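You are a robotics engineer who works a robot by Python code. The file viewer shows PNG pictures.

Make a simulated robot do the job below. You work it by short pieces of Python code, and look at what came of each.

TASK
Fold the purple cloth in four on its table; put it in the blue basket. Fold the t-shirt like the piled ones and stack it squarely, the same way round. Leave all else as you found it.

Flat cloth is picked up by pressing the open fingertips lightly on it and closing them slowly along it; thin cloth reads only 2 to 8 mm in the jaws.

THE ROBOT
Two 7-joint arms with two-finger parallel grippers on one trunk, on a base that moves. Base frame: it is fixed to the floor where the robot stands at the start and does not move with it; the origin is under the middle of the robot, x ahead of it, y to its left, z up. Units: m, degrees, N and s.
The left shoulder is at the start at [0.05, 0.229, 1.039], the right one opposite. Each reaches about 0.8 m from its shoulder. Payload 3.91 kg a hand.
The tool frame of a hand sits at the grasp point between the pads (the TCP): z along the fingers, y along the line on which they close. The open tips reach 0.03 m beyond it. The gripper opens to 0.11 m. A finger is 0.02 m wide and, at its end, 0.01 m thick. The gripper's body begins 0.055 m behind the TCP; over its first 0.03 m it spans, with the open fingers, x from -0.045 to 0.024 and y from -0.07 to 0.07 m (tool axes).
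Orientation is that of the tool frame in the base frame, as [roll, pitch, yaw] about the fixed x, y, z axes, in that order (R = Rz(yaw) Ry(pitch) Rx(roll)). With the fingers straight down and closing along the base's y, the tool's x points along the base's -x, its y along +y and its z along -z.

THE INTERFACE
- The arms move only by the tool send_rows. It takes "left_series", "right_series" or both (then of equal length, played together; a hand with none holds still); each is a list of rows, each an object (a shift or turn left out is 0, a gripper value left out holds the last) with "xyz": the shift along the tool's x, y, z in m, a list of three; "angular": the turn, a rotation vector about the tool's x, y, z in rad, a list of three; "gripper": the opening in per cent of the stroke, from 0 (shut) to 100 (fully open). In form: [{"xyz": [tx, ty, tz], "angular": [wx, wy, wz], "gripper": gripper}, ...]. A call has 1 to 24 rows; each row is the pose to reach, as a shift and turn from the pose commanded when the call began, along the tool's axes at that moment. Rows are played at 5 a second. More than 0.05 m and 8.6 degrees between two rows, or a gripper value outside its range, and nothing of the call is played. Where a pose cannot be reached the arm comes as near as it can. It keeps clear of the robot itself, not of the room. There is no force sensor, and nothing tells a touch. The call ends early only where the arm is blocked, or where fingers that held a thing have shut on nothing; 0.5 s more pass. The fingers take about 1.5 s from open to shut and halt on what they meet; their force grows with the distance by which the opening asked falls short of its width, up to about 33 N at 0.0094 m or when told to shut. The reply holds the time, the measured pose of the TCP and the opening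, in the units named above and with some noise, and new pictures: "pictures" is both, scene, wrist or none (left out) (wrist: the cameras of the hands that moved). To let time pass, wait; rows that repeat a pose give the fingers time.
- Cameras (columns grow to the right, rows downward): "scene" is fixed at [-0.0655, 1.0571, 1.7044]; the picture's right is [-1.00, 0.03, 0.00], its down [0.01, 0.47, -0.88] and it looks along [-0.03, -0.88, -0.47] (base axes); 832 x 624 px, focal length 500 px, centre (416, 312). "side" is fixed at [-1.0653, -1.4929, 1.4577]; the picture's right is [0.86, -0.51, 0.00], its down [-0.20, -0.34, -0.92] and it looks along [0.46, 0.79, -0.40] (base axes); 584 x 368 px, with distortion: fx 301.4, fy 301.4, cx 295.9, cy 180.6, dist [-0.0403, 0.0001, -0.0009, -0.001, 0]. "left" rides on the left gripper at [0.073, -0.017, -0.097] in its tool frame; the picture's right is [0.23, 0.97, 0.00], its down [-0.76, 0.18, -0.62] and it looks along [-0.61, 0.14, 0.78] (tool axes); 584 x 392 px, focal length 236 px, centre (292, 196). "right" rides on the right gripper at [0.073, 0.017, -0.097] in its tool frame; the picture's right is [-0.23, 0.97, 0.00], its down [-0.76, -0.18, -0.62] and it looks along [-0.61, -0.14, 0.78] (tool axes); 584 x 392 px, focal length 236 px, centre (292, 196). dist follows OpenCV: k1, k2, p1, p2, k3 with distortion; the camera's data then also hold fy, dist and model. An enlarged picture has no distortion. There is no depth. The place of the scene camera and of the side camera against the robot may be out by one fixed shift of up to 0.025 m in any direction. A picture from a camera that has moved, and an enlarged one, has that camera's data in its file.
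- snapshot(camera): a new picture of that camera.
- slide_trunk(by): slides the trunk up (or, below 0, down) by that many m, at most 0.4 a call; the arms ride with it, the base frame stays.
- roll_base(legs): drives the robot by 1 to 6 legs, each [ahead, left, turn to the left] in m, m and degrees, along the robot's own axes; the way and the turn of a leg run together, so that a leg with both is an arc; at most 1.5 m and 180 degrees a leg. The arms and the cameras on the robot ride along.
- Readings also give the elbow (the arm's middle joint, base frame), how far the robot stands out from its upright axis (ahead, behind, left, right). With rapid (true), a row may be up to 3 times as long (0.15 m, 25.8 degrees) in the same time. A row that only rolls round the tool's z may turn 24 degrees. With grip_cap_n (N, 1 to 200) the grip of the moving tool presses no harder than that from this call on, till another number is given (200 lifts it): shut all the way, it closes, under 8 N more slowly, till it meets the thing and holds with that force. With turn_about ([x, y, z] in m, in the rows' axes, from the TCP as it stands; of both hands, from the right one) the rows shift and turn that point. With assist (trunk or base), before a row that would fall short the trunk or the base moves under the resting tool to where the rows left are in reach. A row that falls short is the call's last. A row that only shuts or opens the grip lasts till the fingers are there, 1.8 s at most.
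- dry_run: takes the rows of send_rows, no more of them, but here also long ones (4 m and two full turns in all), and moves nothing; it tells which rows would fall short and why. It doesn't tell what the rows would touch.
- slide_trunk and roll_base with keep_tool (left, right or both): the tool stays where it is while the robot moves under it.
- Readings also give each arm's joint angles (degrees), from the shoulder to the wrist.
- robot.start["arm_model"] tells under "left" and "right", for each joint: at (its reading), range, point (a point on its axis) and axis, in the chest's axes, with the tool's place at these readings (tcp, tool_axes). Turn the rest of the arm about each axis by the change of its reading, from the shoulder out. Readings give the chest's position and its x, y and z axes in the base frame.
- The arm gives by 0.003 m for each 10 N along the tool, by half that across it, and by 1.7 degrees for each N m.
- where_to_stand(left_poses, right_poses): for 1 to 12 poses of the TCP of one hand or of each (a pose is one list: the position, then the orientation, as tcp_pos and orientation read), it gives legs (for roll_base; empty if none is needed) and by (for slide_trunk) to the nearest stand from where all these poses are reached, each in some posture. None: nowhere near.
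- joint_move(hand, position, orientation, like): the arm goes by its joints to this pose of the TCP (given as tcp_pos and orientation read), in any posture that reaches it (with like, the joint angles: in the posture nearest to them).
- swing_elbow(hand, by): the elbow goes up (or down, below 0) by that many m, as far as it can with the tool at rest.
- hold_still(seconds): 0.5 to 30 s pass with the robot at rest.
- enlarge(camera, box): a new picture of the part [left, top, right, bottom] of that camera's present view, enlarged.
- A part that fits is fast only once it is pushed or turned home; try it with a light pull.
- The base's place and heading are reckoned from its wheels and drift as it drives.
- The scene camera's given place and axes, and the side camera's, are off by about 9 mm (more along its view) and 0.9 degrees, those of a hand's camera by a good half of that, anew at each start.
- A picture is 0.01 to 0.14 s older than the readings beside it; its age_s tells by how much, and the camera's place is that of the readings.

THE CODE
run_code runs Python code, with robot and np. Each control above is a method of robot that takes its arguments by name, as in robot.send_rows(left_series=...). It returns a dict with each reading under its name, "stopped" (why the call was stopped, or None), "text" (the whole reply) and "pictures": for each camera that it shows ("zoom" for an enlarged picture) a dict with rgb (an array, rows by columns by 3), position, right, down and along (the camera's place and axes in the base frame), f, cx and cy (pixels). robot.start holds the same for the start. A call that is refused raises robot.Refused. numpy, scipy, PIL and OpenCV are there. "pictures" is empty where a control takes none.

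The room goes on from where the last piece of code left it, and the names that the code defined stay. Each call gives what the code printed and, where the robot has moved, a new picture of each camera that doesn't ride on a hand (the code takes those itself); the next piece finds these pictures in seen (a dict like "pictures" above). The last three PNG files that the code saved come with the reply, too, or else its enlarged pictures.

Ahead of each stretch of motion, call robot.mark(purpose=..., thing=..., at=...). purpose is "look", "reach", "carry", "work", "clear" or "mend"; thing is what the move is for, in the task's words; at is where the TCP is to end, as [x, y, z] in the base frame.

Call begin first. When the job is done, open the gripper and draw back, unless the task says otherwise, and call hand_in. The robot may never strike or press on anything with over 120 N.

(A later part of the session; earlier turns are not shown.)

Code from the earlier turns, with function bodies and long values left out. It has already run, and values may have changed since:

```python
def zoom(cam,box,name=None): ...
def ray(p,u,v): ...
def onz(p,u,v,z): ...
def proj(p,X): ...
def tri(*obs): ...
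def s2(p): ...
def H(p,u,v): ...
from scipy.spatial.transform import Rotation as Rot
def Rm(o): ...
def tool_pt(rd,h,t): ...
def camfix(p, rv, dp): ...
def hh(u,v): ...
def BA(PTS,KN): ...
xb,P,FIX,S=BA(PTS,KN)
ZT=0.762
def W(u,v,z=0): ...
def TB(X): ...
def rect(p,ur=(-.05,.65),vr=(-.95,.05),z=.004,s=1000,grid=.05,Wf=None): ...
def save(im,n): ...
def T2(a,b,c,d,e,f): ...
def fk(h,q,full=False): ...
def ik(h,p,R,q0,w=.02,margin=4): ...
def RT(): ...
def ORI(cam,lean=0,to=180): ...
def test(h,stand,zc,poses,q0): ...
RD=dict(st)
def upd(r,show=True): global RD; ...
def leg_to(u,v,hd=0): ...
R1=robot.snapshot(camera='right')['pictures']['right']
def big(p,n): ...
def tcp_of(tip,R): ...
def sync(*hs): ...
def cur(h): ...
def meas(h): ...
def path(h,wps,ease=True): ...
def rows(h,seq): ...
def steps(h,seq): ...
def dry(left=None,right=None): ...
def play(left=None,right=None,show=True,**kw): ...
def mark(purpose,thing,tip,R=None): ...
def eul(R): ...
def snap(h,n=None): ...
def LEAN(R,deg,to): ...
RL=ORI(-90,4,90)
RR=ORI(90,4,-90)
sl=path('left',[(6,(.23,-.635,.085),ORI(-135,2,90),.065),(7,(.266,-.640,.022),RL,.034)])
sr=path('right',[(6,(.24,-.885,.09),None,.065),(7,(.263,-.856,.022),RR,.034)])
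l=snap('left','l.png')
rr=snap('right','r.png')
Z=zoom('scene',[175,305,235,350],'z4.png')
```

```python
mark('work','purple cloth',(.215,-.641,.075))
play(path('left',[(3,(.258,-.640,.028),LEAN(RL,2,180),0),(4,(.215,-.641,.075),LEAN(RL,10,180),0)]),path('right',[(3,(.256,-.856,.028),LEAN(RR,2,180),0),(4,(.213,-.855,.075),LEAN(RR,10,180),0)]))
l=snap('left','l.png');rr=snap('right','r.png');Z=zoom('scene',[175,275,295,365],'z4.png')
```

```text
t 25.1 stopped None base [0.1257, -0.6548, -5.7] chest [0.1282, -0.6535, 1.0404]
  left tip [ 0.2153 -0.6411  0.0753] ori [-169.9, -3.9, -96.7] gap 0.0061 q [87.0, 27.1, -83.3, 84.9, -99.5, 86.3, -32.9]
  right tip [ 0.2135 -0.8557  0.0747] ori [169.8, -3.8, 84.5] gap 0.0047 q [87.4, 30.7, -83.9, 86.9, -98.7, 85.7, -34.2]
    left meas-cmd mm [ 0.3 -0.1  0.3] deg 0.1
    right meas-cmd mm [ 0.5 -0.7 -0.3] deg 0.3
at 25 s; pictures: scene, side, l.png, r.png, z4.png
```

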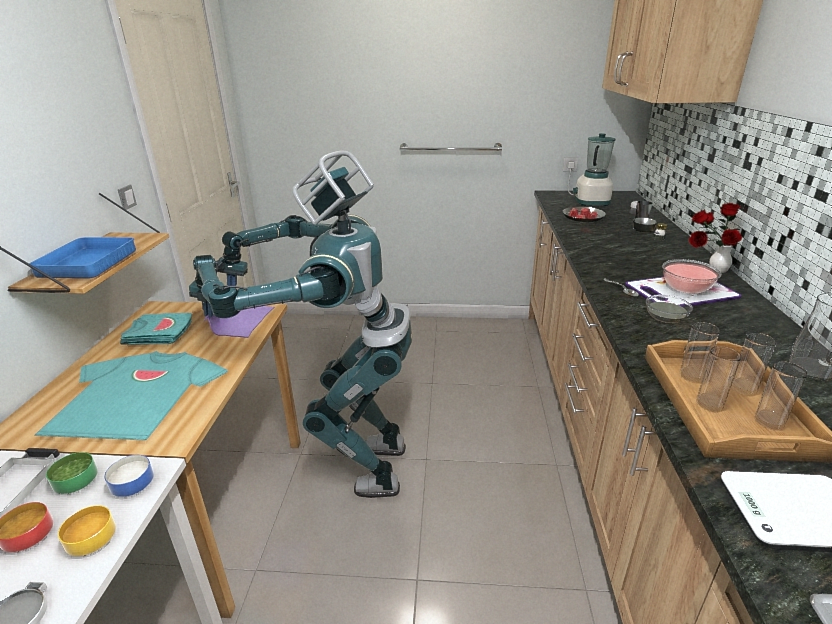

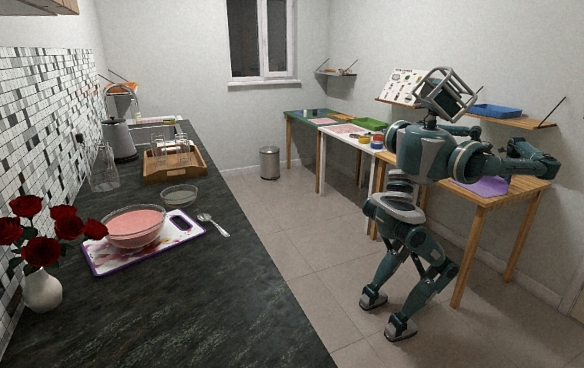

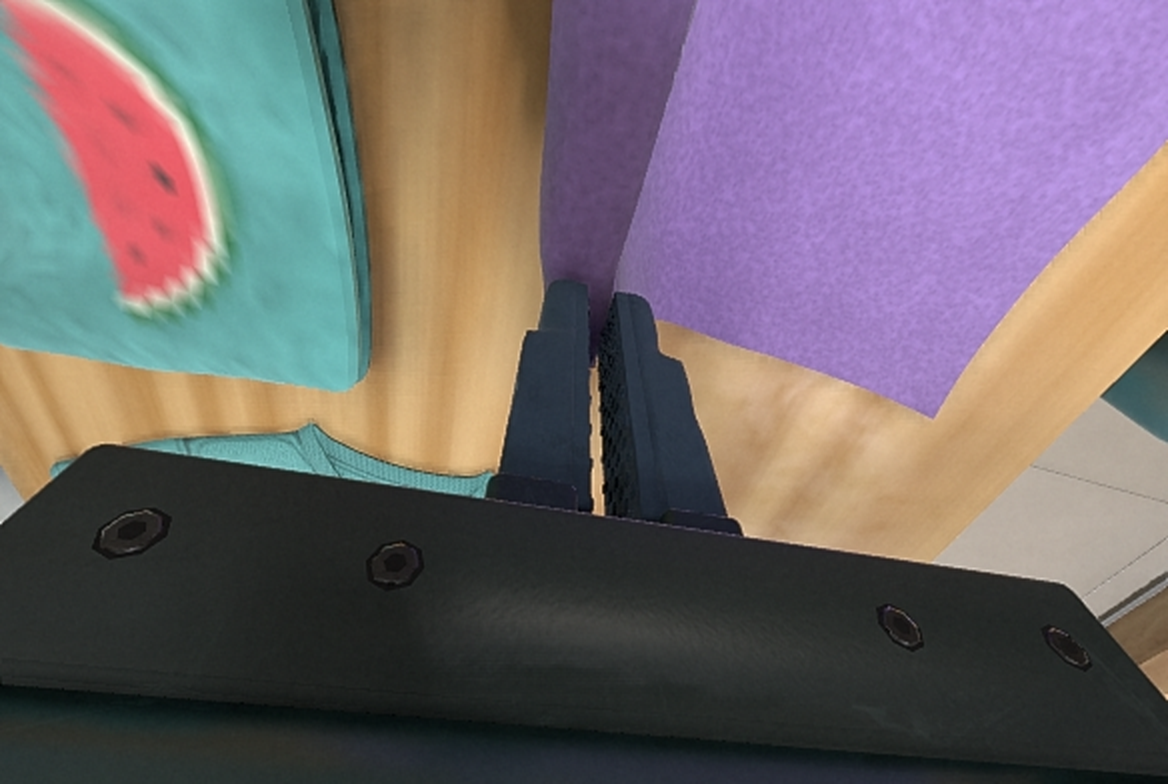

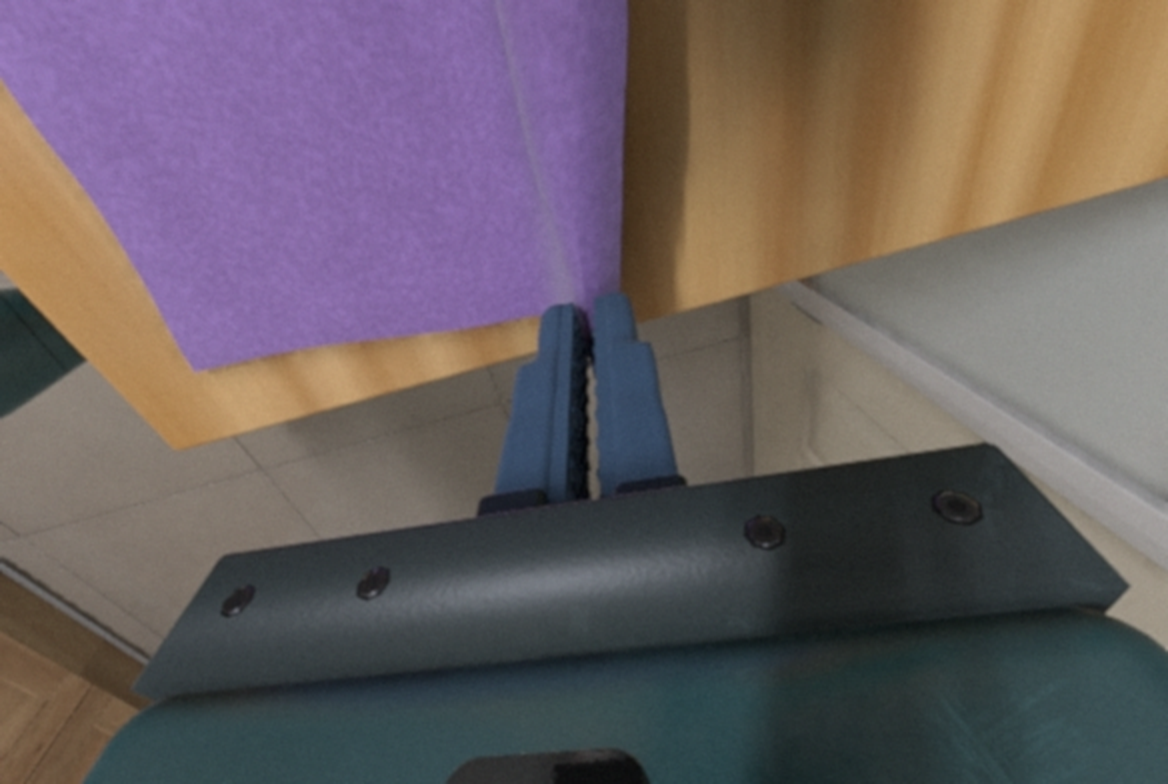

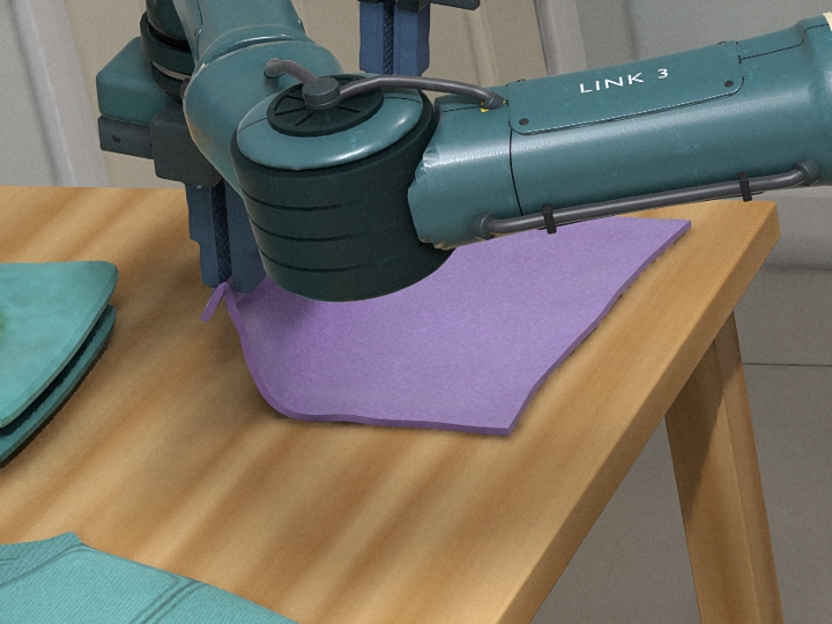

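```python
cl=TB(onz(l,*hh(935,417),ZT+.005));cr=TB(onz(rr,*hh(194,370),ZT+.005));print(cl,cr)
print('mid edge',TB(onz(l,*hh(1040,255),ZT+.005)),TB(onz(l,*hh(1160,148),ZT+.005)),TB(onz(rr,*hh(125,250),ZT+.005)),TB(onz(rr,*hh(10,90),ZT+.005)))
s=FIX('scene',Z);print(TB(onz(s,510,429,ZT+.005)),TB(onz(s,690,221,ZT+.005)))
for u,v in((222,287),(204,318)):
    o,d=ray(s,u,v);a=TB(o);b=TB(o+d)-a;print(a+b*(-.623-a[1])/b[1])
```

```text
[ 0.062  -0.6078  0.005 ] [ 0.0468 -0.8575  0.005 ]
mid edge [ 0.0701 -0.6792  0.005 ] [ 0.0605 -0.7164  0.005 ] [ 0.0567 -0.8068  0.005 ] [ 0.0602 -0.7561  0.005 ]
[ 0.059 -0.61   0.005] [ 0.0409 -0.8547  0.005 ]
[ 0.2088 -0.623   0.0816]
[ 0.2231 -0.623   0.0623]
at 25 s; pictures: none, as the robot has not moved
```

```python
yaw=lambda R,a:Rot.from_euler('z',a,degrees=True).as_matrix()@R
sl=path('left',[(3,(.175,-.636,.090),LEAN(RL,20,180),0),(4,(.125,-.630,.066),LEAN(RL,32,180),0),(3,(.098,-.627,.032),LEAN(RL,40,180),0)])
sr=path('right',[(3,(.168,-.849,.090),LEAN(RR,20,180),0),(4,(.112,-.843,.066),LEAN(RR,32,180),0),(3,(.082,-.839,.032),LEAN(RR,40,180),0)])
mark('work','purple cloth',(.084,-.627,.014),LEAN(RL,40,180))
play(sl,sr)
l=snap('left','l.png');rr=snap('right','r.png');Z=zoom('scene',[195,285,295,360],'z4.png')
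```

```text
t 27.7 stopped None base [0.1256, -0.6549, -5.7] chest [0.1278, -0.6535, 1.0392]
  left tip [ 0.0976 -0.6275  0.0324] ori [-140.2, -3.0, -98.4] gap 0.0059 q [77.5, 42.6, -94.9, 134.1, -146.0, 85.3, 3.9]
  right tip [ 0.082  -0.8389  0.0314] ori [140.0, -3.1, 86.3] gap 0.0047 q [78.9, 40.6, -97.6, 136.2, -146.8, 87.4, 8.0]
    left meas-cmd mm [-0.4 -0.5  0.4] deg 0.3
    right meas-cmd mm [-0.   0.1 -0.6] deg 0.3
at 28 s; pictures: scene, side, l.png, r.png, z4.png
```

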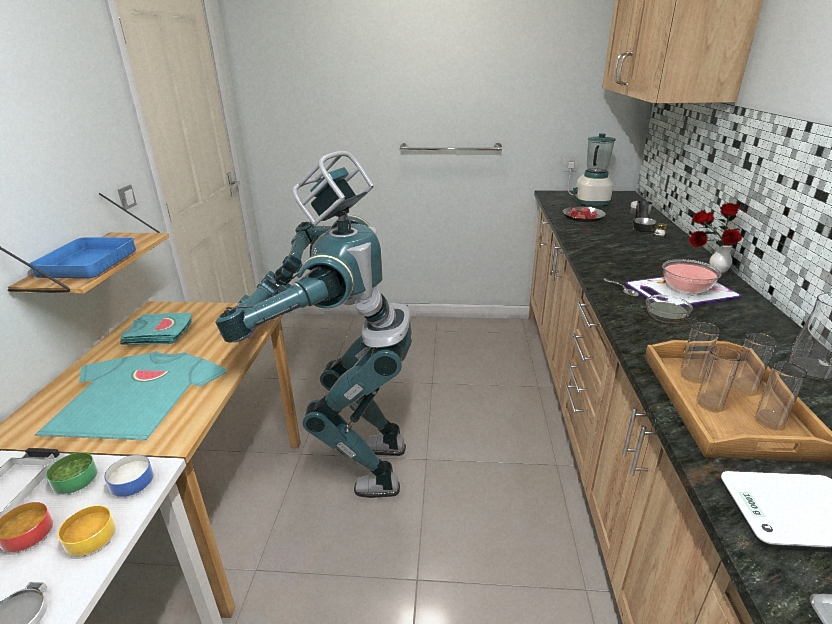

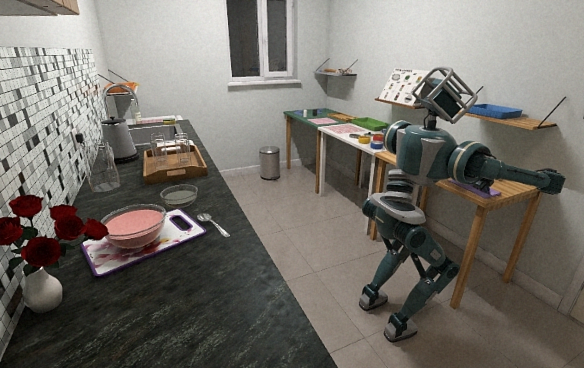

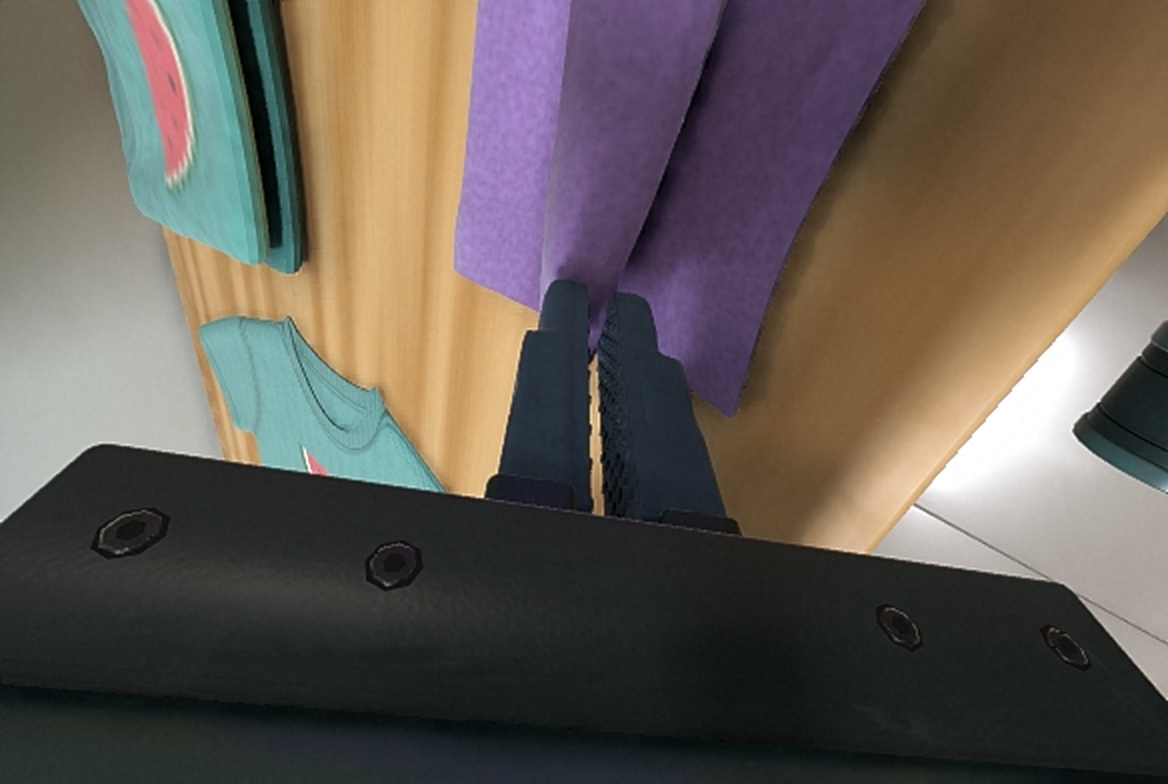

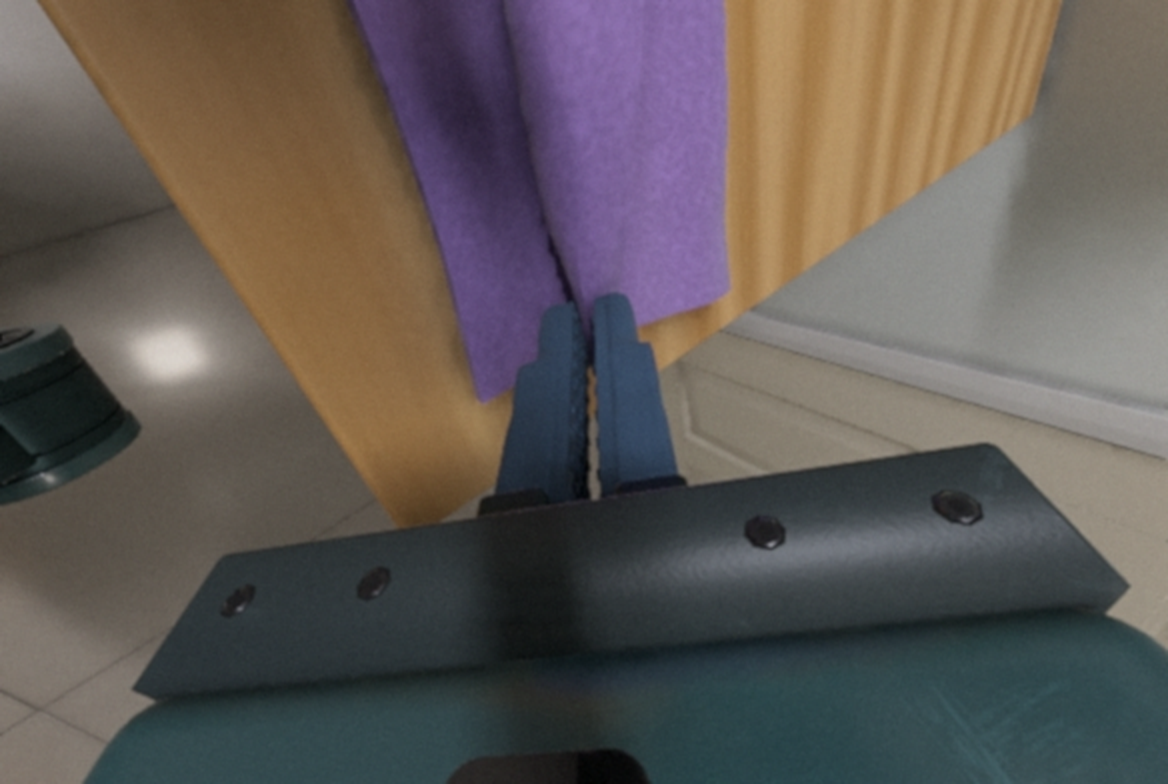

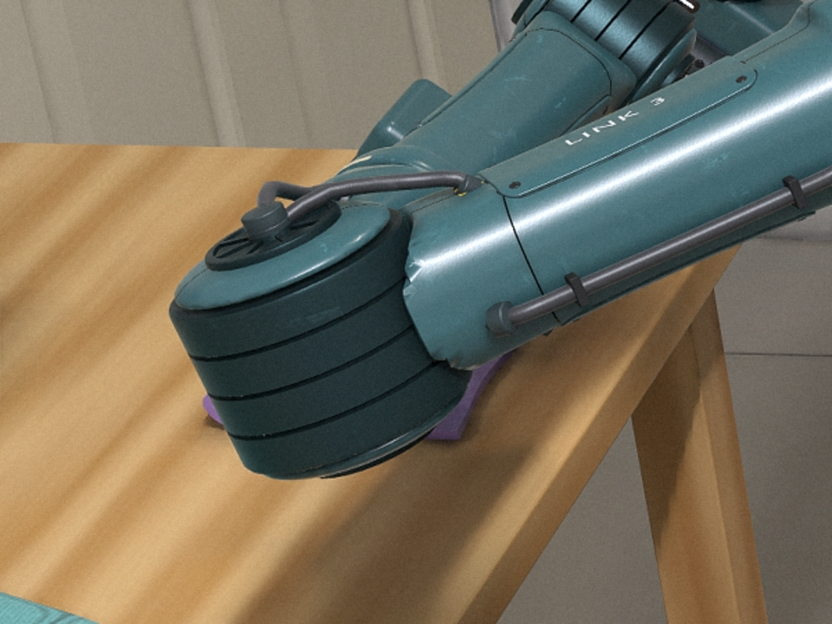

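```python
print(TB(onz(l,*hh(734,416),ZT+.005)),TB(onz(l,*hh(455,268),ZT+.015)),TB(onz(l,*hh(920,5),ZT+.005)))
print(TB(onz(rr,*hh(483,402),ZT+.005)),TB(onz(rr,*hh(730,291),ZT+.015)),TB(onz(rr,*hh(355,5),ZT+.005)))
print(RD['left_elbow'],RD['right_elbow'])
Z=zoom('side',[450,160,520,204],'z5.png')
```

```text
[ 0.0568 -0.6071  0.005 ] [ 0.1777 -0.6069  0.015 ] [ 0.061 -0.707  0.005]
[ 0.0484 -0.8589  0.005 ] [ 0.1695 -0.871   0.015 ] [ 0.0589 -0.7518  0.005 ]
[0.457, -0.262, 0.985] [0.3761, -1.0979, 0.9889]
at 28 s; pictures: z5.png
```

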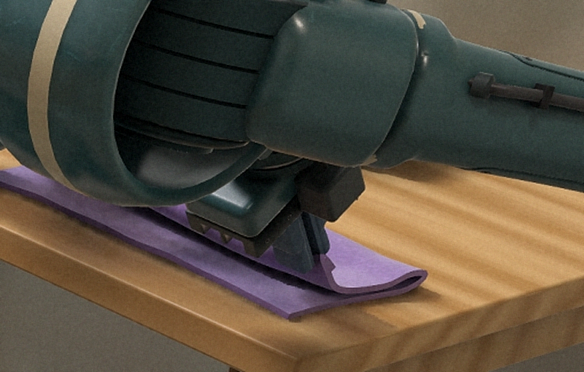

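```python
sl=path('left',[(3,(.079,-.626,.020),None,0)]);sr=path('right',[(3,(.068,-.839,.019),None,0)])
dry(sl,sr)
play(sl,sr,show=False)
mark('clear','purple cloth',(.074,-.626,.028),LEAN(RL,40,180))
play(path('left',[(3,(.076,-.626,.026),None,.028)]),path('right',[(3,(.065,-.839,.025),None,.028)]))
l=snap('left','l.png');rr=snap('right','r.png');Z=zoom('side',[450,160,520,204],'z5.png')
```

```text
left 3 (np.float64(0.007), np.float64(0.0))
right 3 (np.float64(0.006), np.float64(0.0))
every row is in reach
t 29.7 stopped None base [0.1256, -0.6549, -5.7] chest [0.1277, -0.6535, 1.0387]
  left tip [ 0.076  -0.6263  0.0258] ori [-139.7, -2.9, -98.5] gap 0.0281 q [76.5, 42.7, -97.2, 137.9, -149.2, 87.7, 7.1]
  right tip [ 0.0653 -0.8391  0.0243] ori [140.0, -3.1, 86.3] gap 0.0279 q [77.3, 40.4, -98.8, 138.7, -149.2, 89.4, 10.0]
    left meas-cmd mm [-0.  -0.3 -0.2] deg 0.3
    right meas-cmd mm [ 0.3 -0.1 -0.7] deg 0.3
at 30 s; pictures: scene, side, l.png, r.png, z5.png
```

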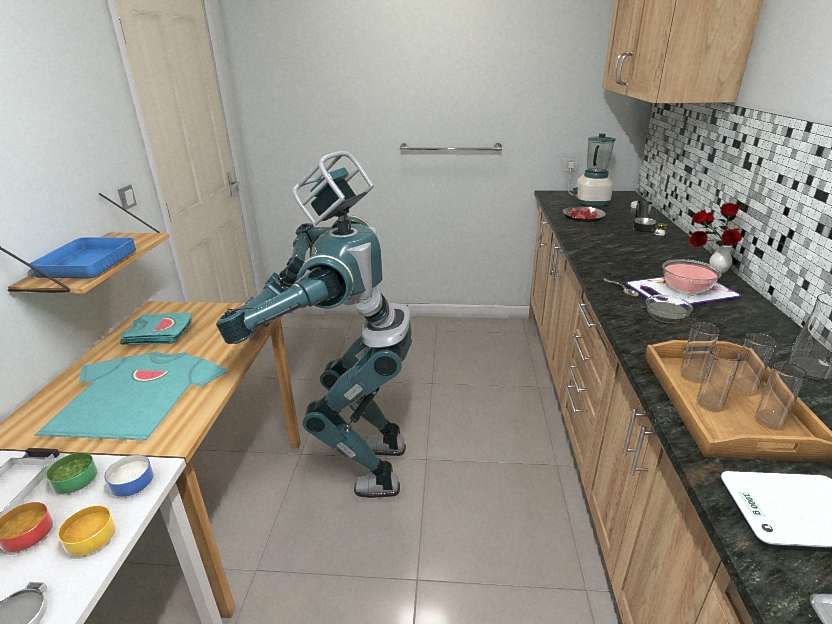

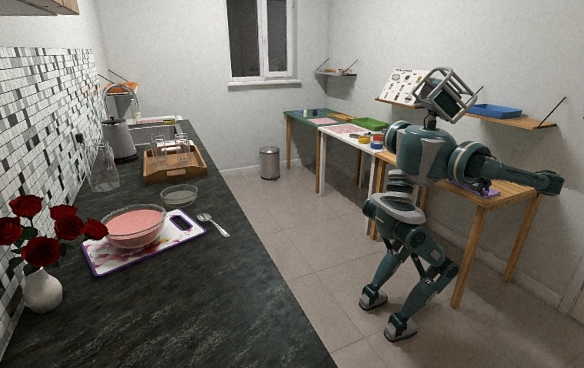

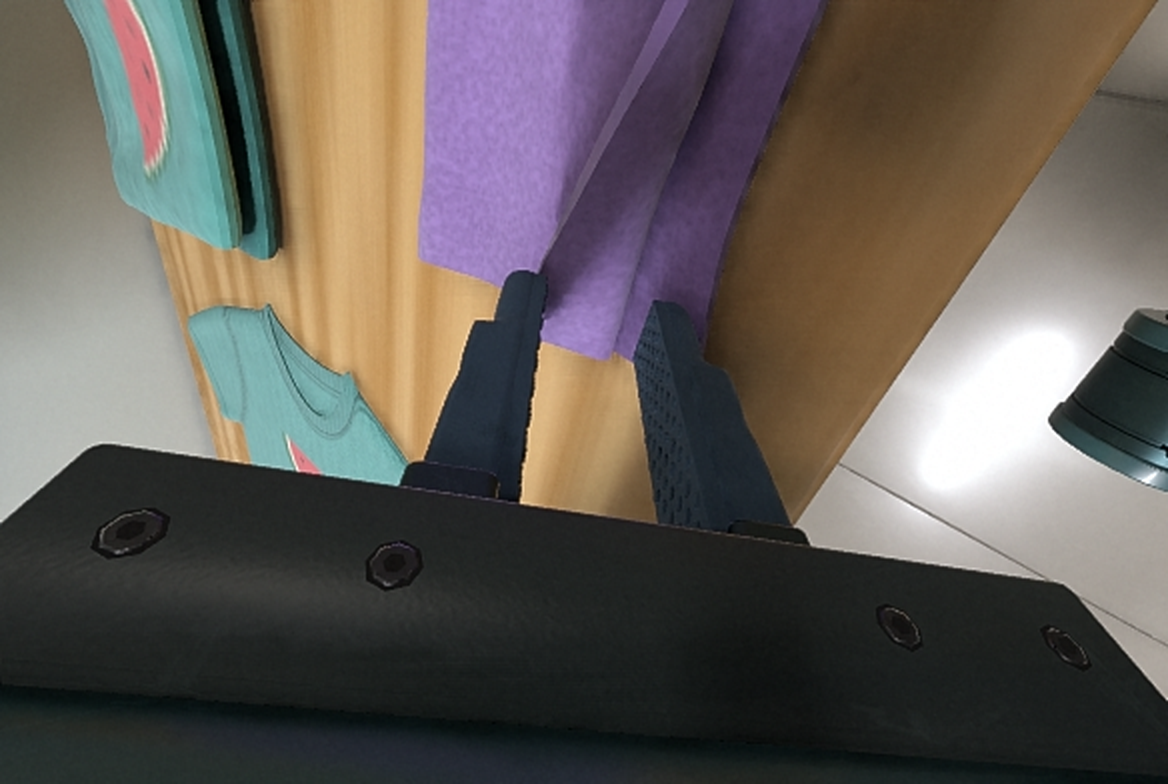

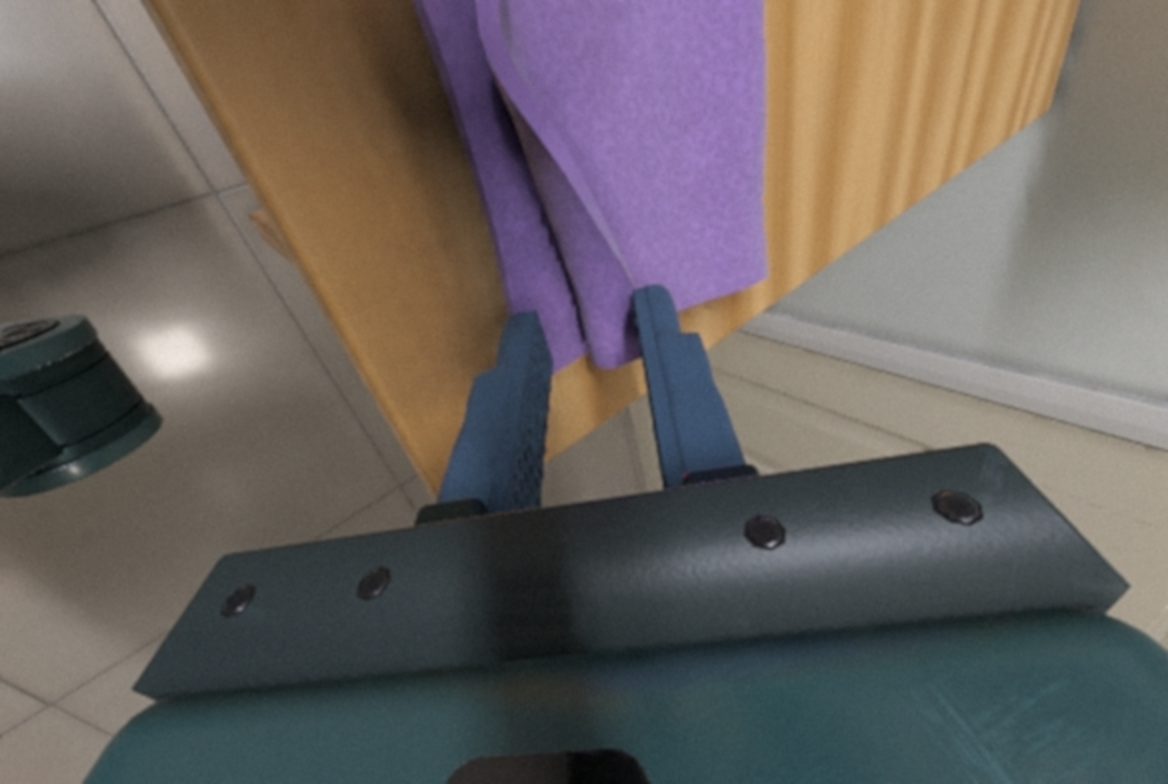

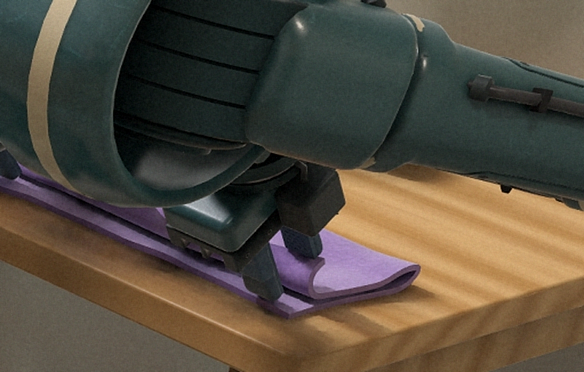

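```python
sl=path('left',[(3,(.066,-.622,.055),LEAN(RL,33,180),.034),(5,(.11,-.50,.13),LEAN(RL,14,180),.04),(6,(.15,-.42,.16),ORI(-90),.04),(3,None,None,None)])
sr=path('right',[(3,(.058,-.839,.054),LEAN(RR,33,180),.034),(5,(.09,-.80,.10),ORI(65,14,180),.04),(6,(.113,-.68,.085),ORI(18,3,180),.046),(3,(.117,-.636,.05),ORI(0),.046)])
dry(sl,sr)
mark('reach','purple cloth',(.117,-.636,.05))
play(sl,sr)
rr=snap('right','r.png');Z=zoom('scene',[195,285,295,360],'z4.png');Zs=zoom('side',[440,160,520,210],'z5.png')
```

```text
left 17 (np.float64(0.039), np.float64(3.8))
right 17 (np.float64(0.024), np.float64(8.0))
every row is in reach
t 33.6 stopped None base [0.1256, -0.6549, -5.7] chest [0.1277, -0.6536, 1.0394]
  left tip [ 0.1496 -0.4205  0.1601] ori [179.9, -0.2, -96.1] gap 0.041 q [96.4, 55.5, -80.3, 91.1, -85.8, 104.8, -53.6]
  right tip [ 0.1179 -0.636   0.0491] ori [179.7, -0.2, -6.2] gap 0.047 q [81.4, -5.5, -79.9, 70.4, -102.1, 97.6, 74.6]
    left meas-cmd mm [-0.4 -0.5  0.1] deg 0.3
    right meas-cmd mm [ 0.9  0.  -0.9] deg 0.4
at 34 s; pictures: scene, side, r.png, z4.png, z5.png
```

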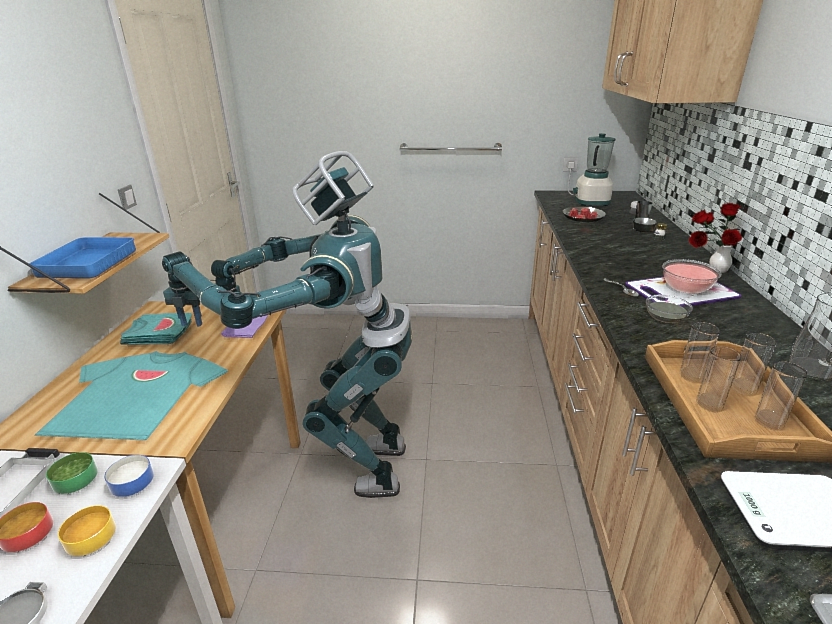

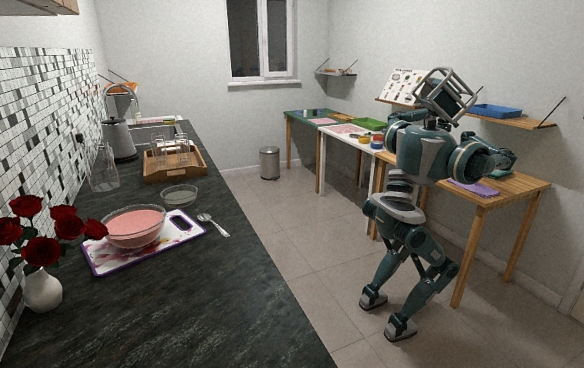

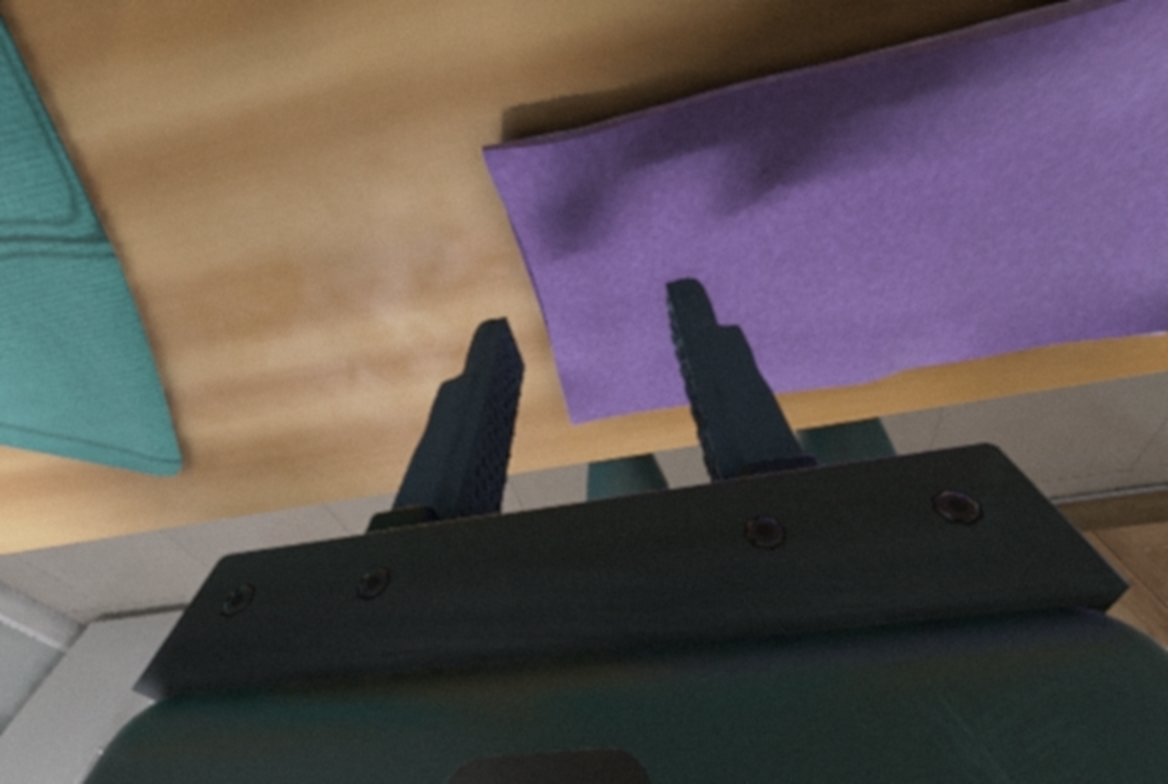

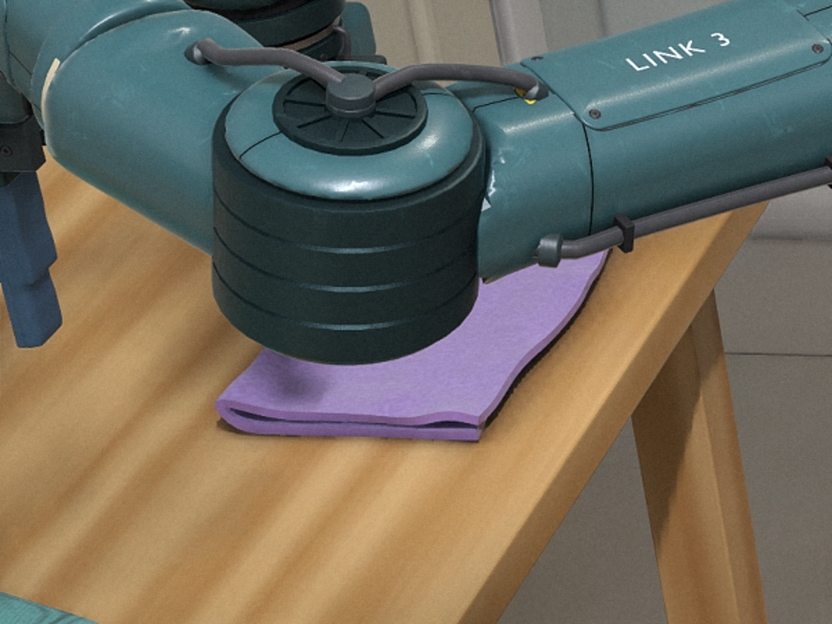

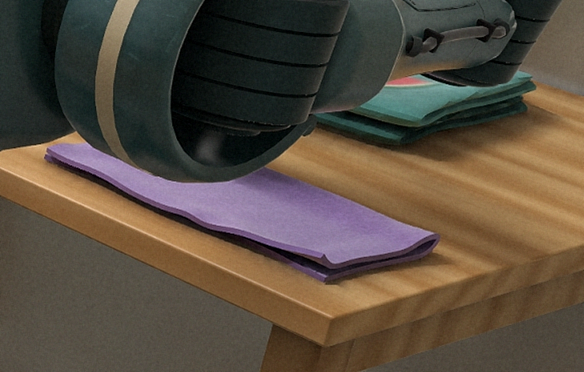

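```python
for u,v in((484,150),(540,305),(572,422),(1100,5),(1160,332)):print(TB(onz(rr,*hh(u,v),ZT+.011)))
s=FIX('side',Zs);print('right end',TB(onz(s,327,281,ZT)),TB(onz(s,327,263,ZT+.011)),TB(onz(s,439,238,ZT+.012)))
e=TB(onz(rr,*hh(528,272),ZT+.011));print(e)
pv=e[1]-.006-.023
mark('reach','purple cloth',(.115,pv,.006))
play(right=path('right',[(3,(.115,pv,.014),None,None),(2,(.115,pv,.0065),None,None)]))
b=zoom('right',[215,100,375,207],'r.png');Z=zoom('scene',[210,305,270,350],'z4.png')
```

```text
[ 0.1652 -0.6141  0.011 ]
[ 0.1087 -0.6154  0.011 ]
[ 0.0464 -0.6122  0.011 ]
[ 0.1595 -0.7898  0.011 ]
[ 0.0359 -0.8595  0.011 ]
right end [ 0.0492 -0.8564  0.    ] [ 0.0542 -0.85    0.011 ] [ 0.1709 -0.8582  0.012 ]
[ 0.1228 -0.6151  0.011 ]
t 35.1 stopped None base [0.1256, -0.6549, -5.7] chest [0.1276, -0.6535, 1.0394]
  left tip [ 0.1495 -0.4204  0.1601] ori [179.9, -0.2, -96.1] gap 0.041 q [96.3, 55.5, -80.3, 91.1, -85.8, 104.8, -53.6]
  right tip [ 0.1161 -0.644   0.007 ] ori [179.8, -0.3, -6.1] gap 0.0457 q [77.6, -3.6, -82.9, 72.0, -104.7, 93.7, 74.4]
    right meas-cmd mm [1.1 0.1 0.5] deg 0.4
at 35 s; pictures: scene, side, r.png, z4.png
```

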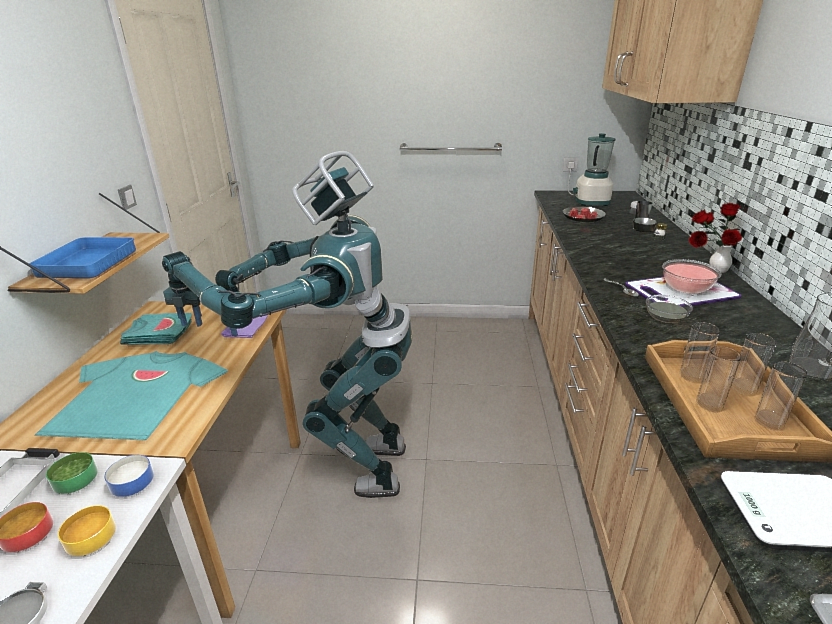

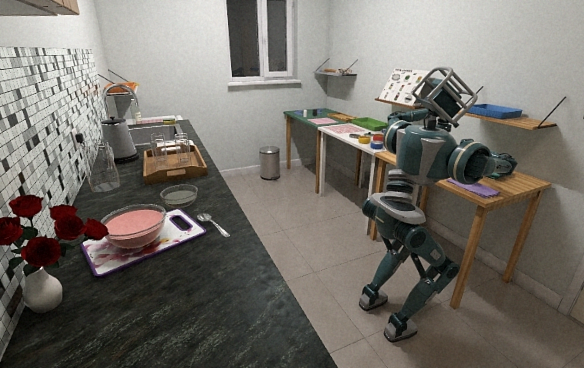

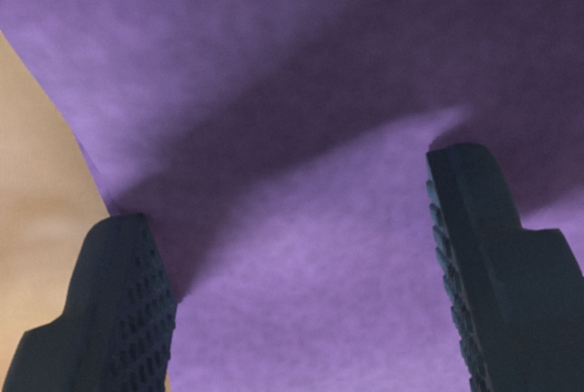

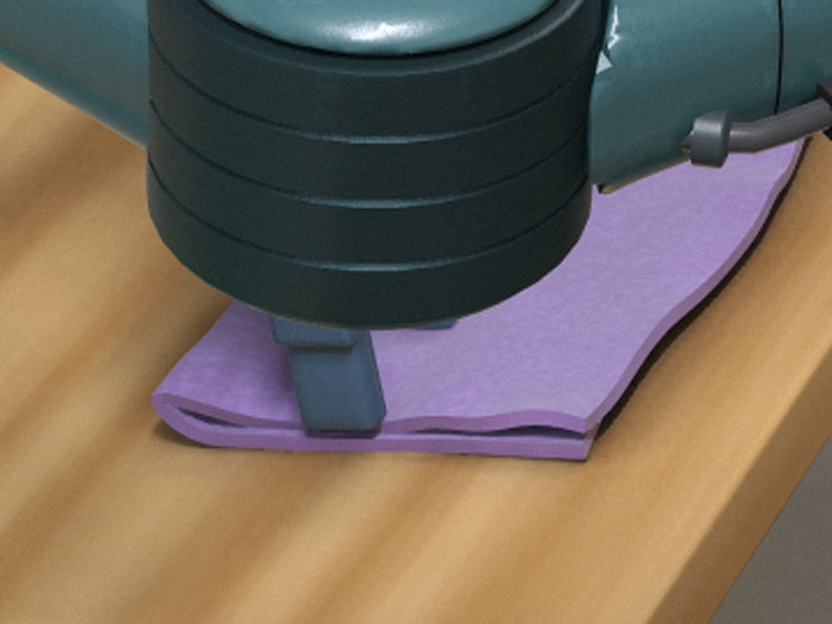

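```python
mark('work','purple cloth',(.115,pv,.0035))
play(right=path('right',[(1,(.115,pv,.0035),None,None),(6,(.115,pv,.0035),None,0)]))
b=zoom('right',[215,100,375,207],'r.png');Z=zoom('scene',[210,305,270,350],'z4.png')
```

```text
t 38.0 stopped None base [0.1257, -0.6548, -5.7] chest [0.1274, -0.6535, 1.0394]
  left tip [ 0.1493 -0.4203  0.1603] ori [179.9, -0.2, -96.1] gap 0.041 q [96.3, 55.5, -80.3, 91.1, -85.8, 104.8, -53.6]
  right tip [ 0.1165 -0.6438  0.0071] ori [-179.9, -0.2, -6.3] gap 0.0103 q [77.5, -3.5, -82.7, 71.9, -104.6, 93.5, 74.5]
    right meas-cmd mm [1.5 0.3 3.6] deg 0.4
at 38 s; pictures: scene, side, r.png, z4.png
```

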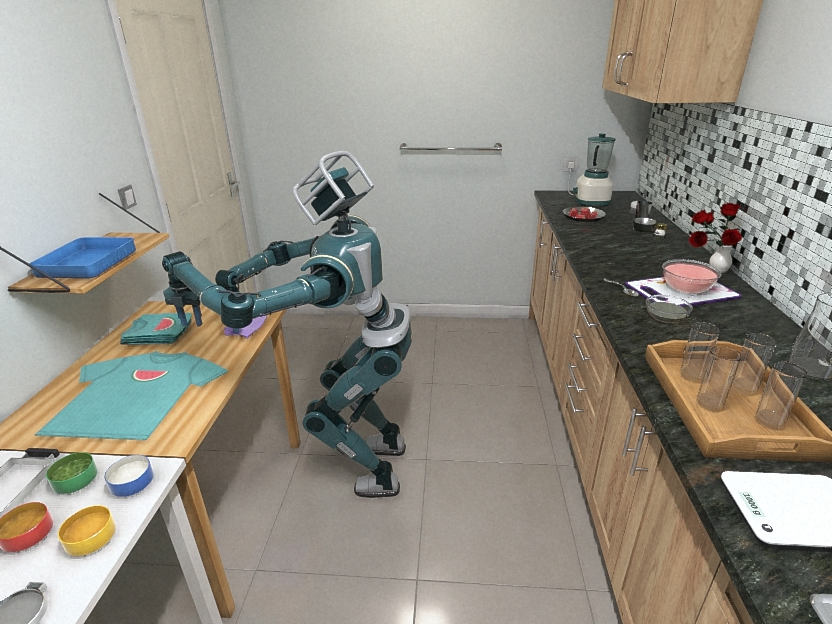

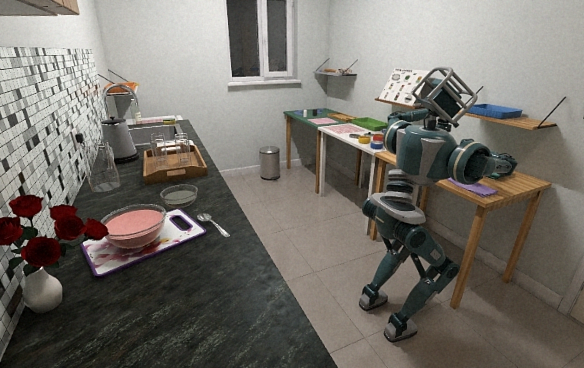

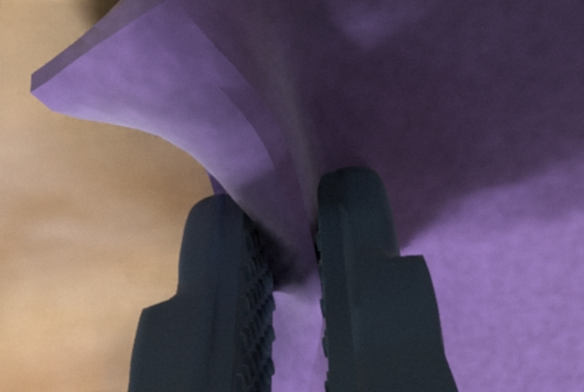

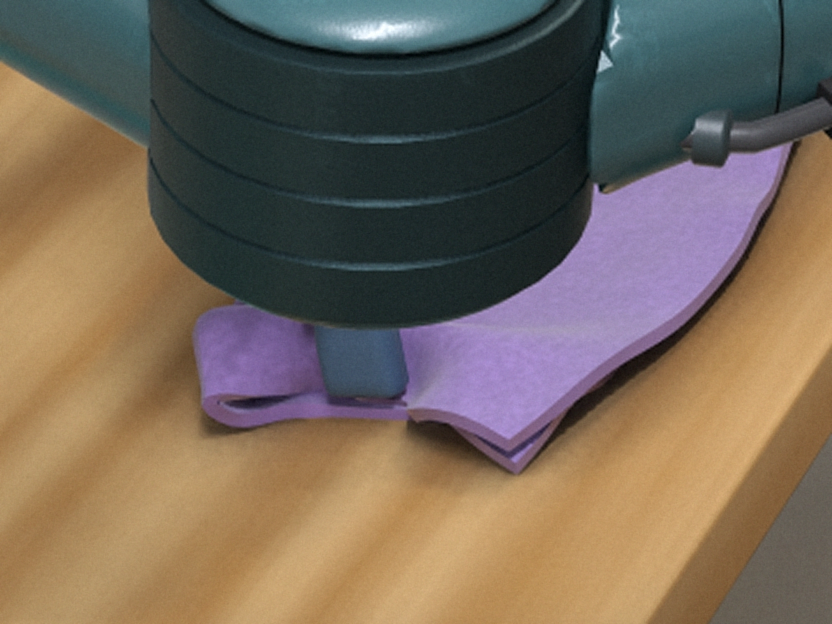

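```python
mark('work','purple cloth',(.113,-.72,.088))
play(right=path('right',[(3,(.115,-.652,.035),ORI(0,2,-90),0),(5,(.113,-.72,.088),ORI(0,16,-90),0)]))
rr=snap('right','r.png');Z=zoom('scene',[210,295,290,355],'z4.png');Zs=zoom('side',[440,155,520,205],'z5.png')
```

```text
t 40.0 stopped None base [0.1256, -0.6548, -5.7] chest [0.1278, -0.6533, 1.0393]
  left tip [ 0.1495 -0.4201  0.16  ] ori [179.9, -0.2, -96.1] gap 0.041 q [96.3, 55.5, -80.2, 91.1, -85.8, 104.8, -53.6]
  right tip [ 0.1141 -0.7204  0.0874] ori [-164.2, 0.1, -6.2] gap 0.0085 q [77.3, 19.1, -70.1, 95.1, -96.2, 91.3, 73.2]
    right meas-cmd mm [ 1.1 -0.4 -0.6] deg 0.3
at 40 s; pictures: scene, side, r.png, z4.png, z5.png
```

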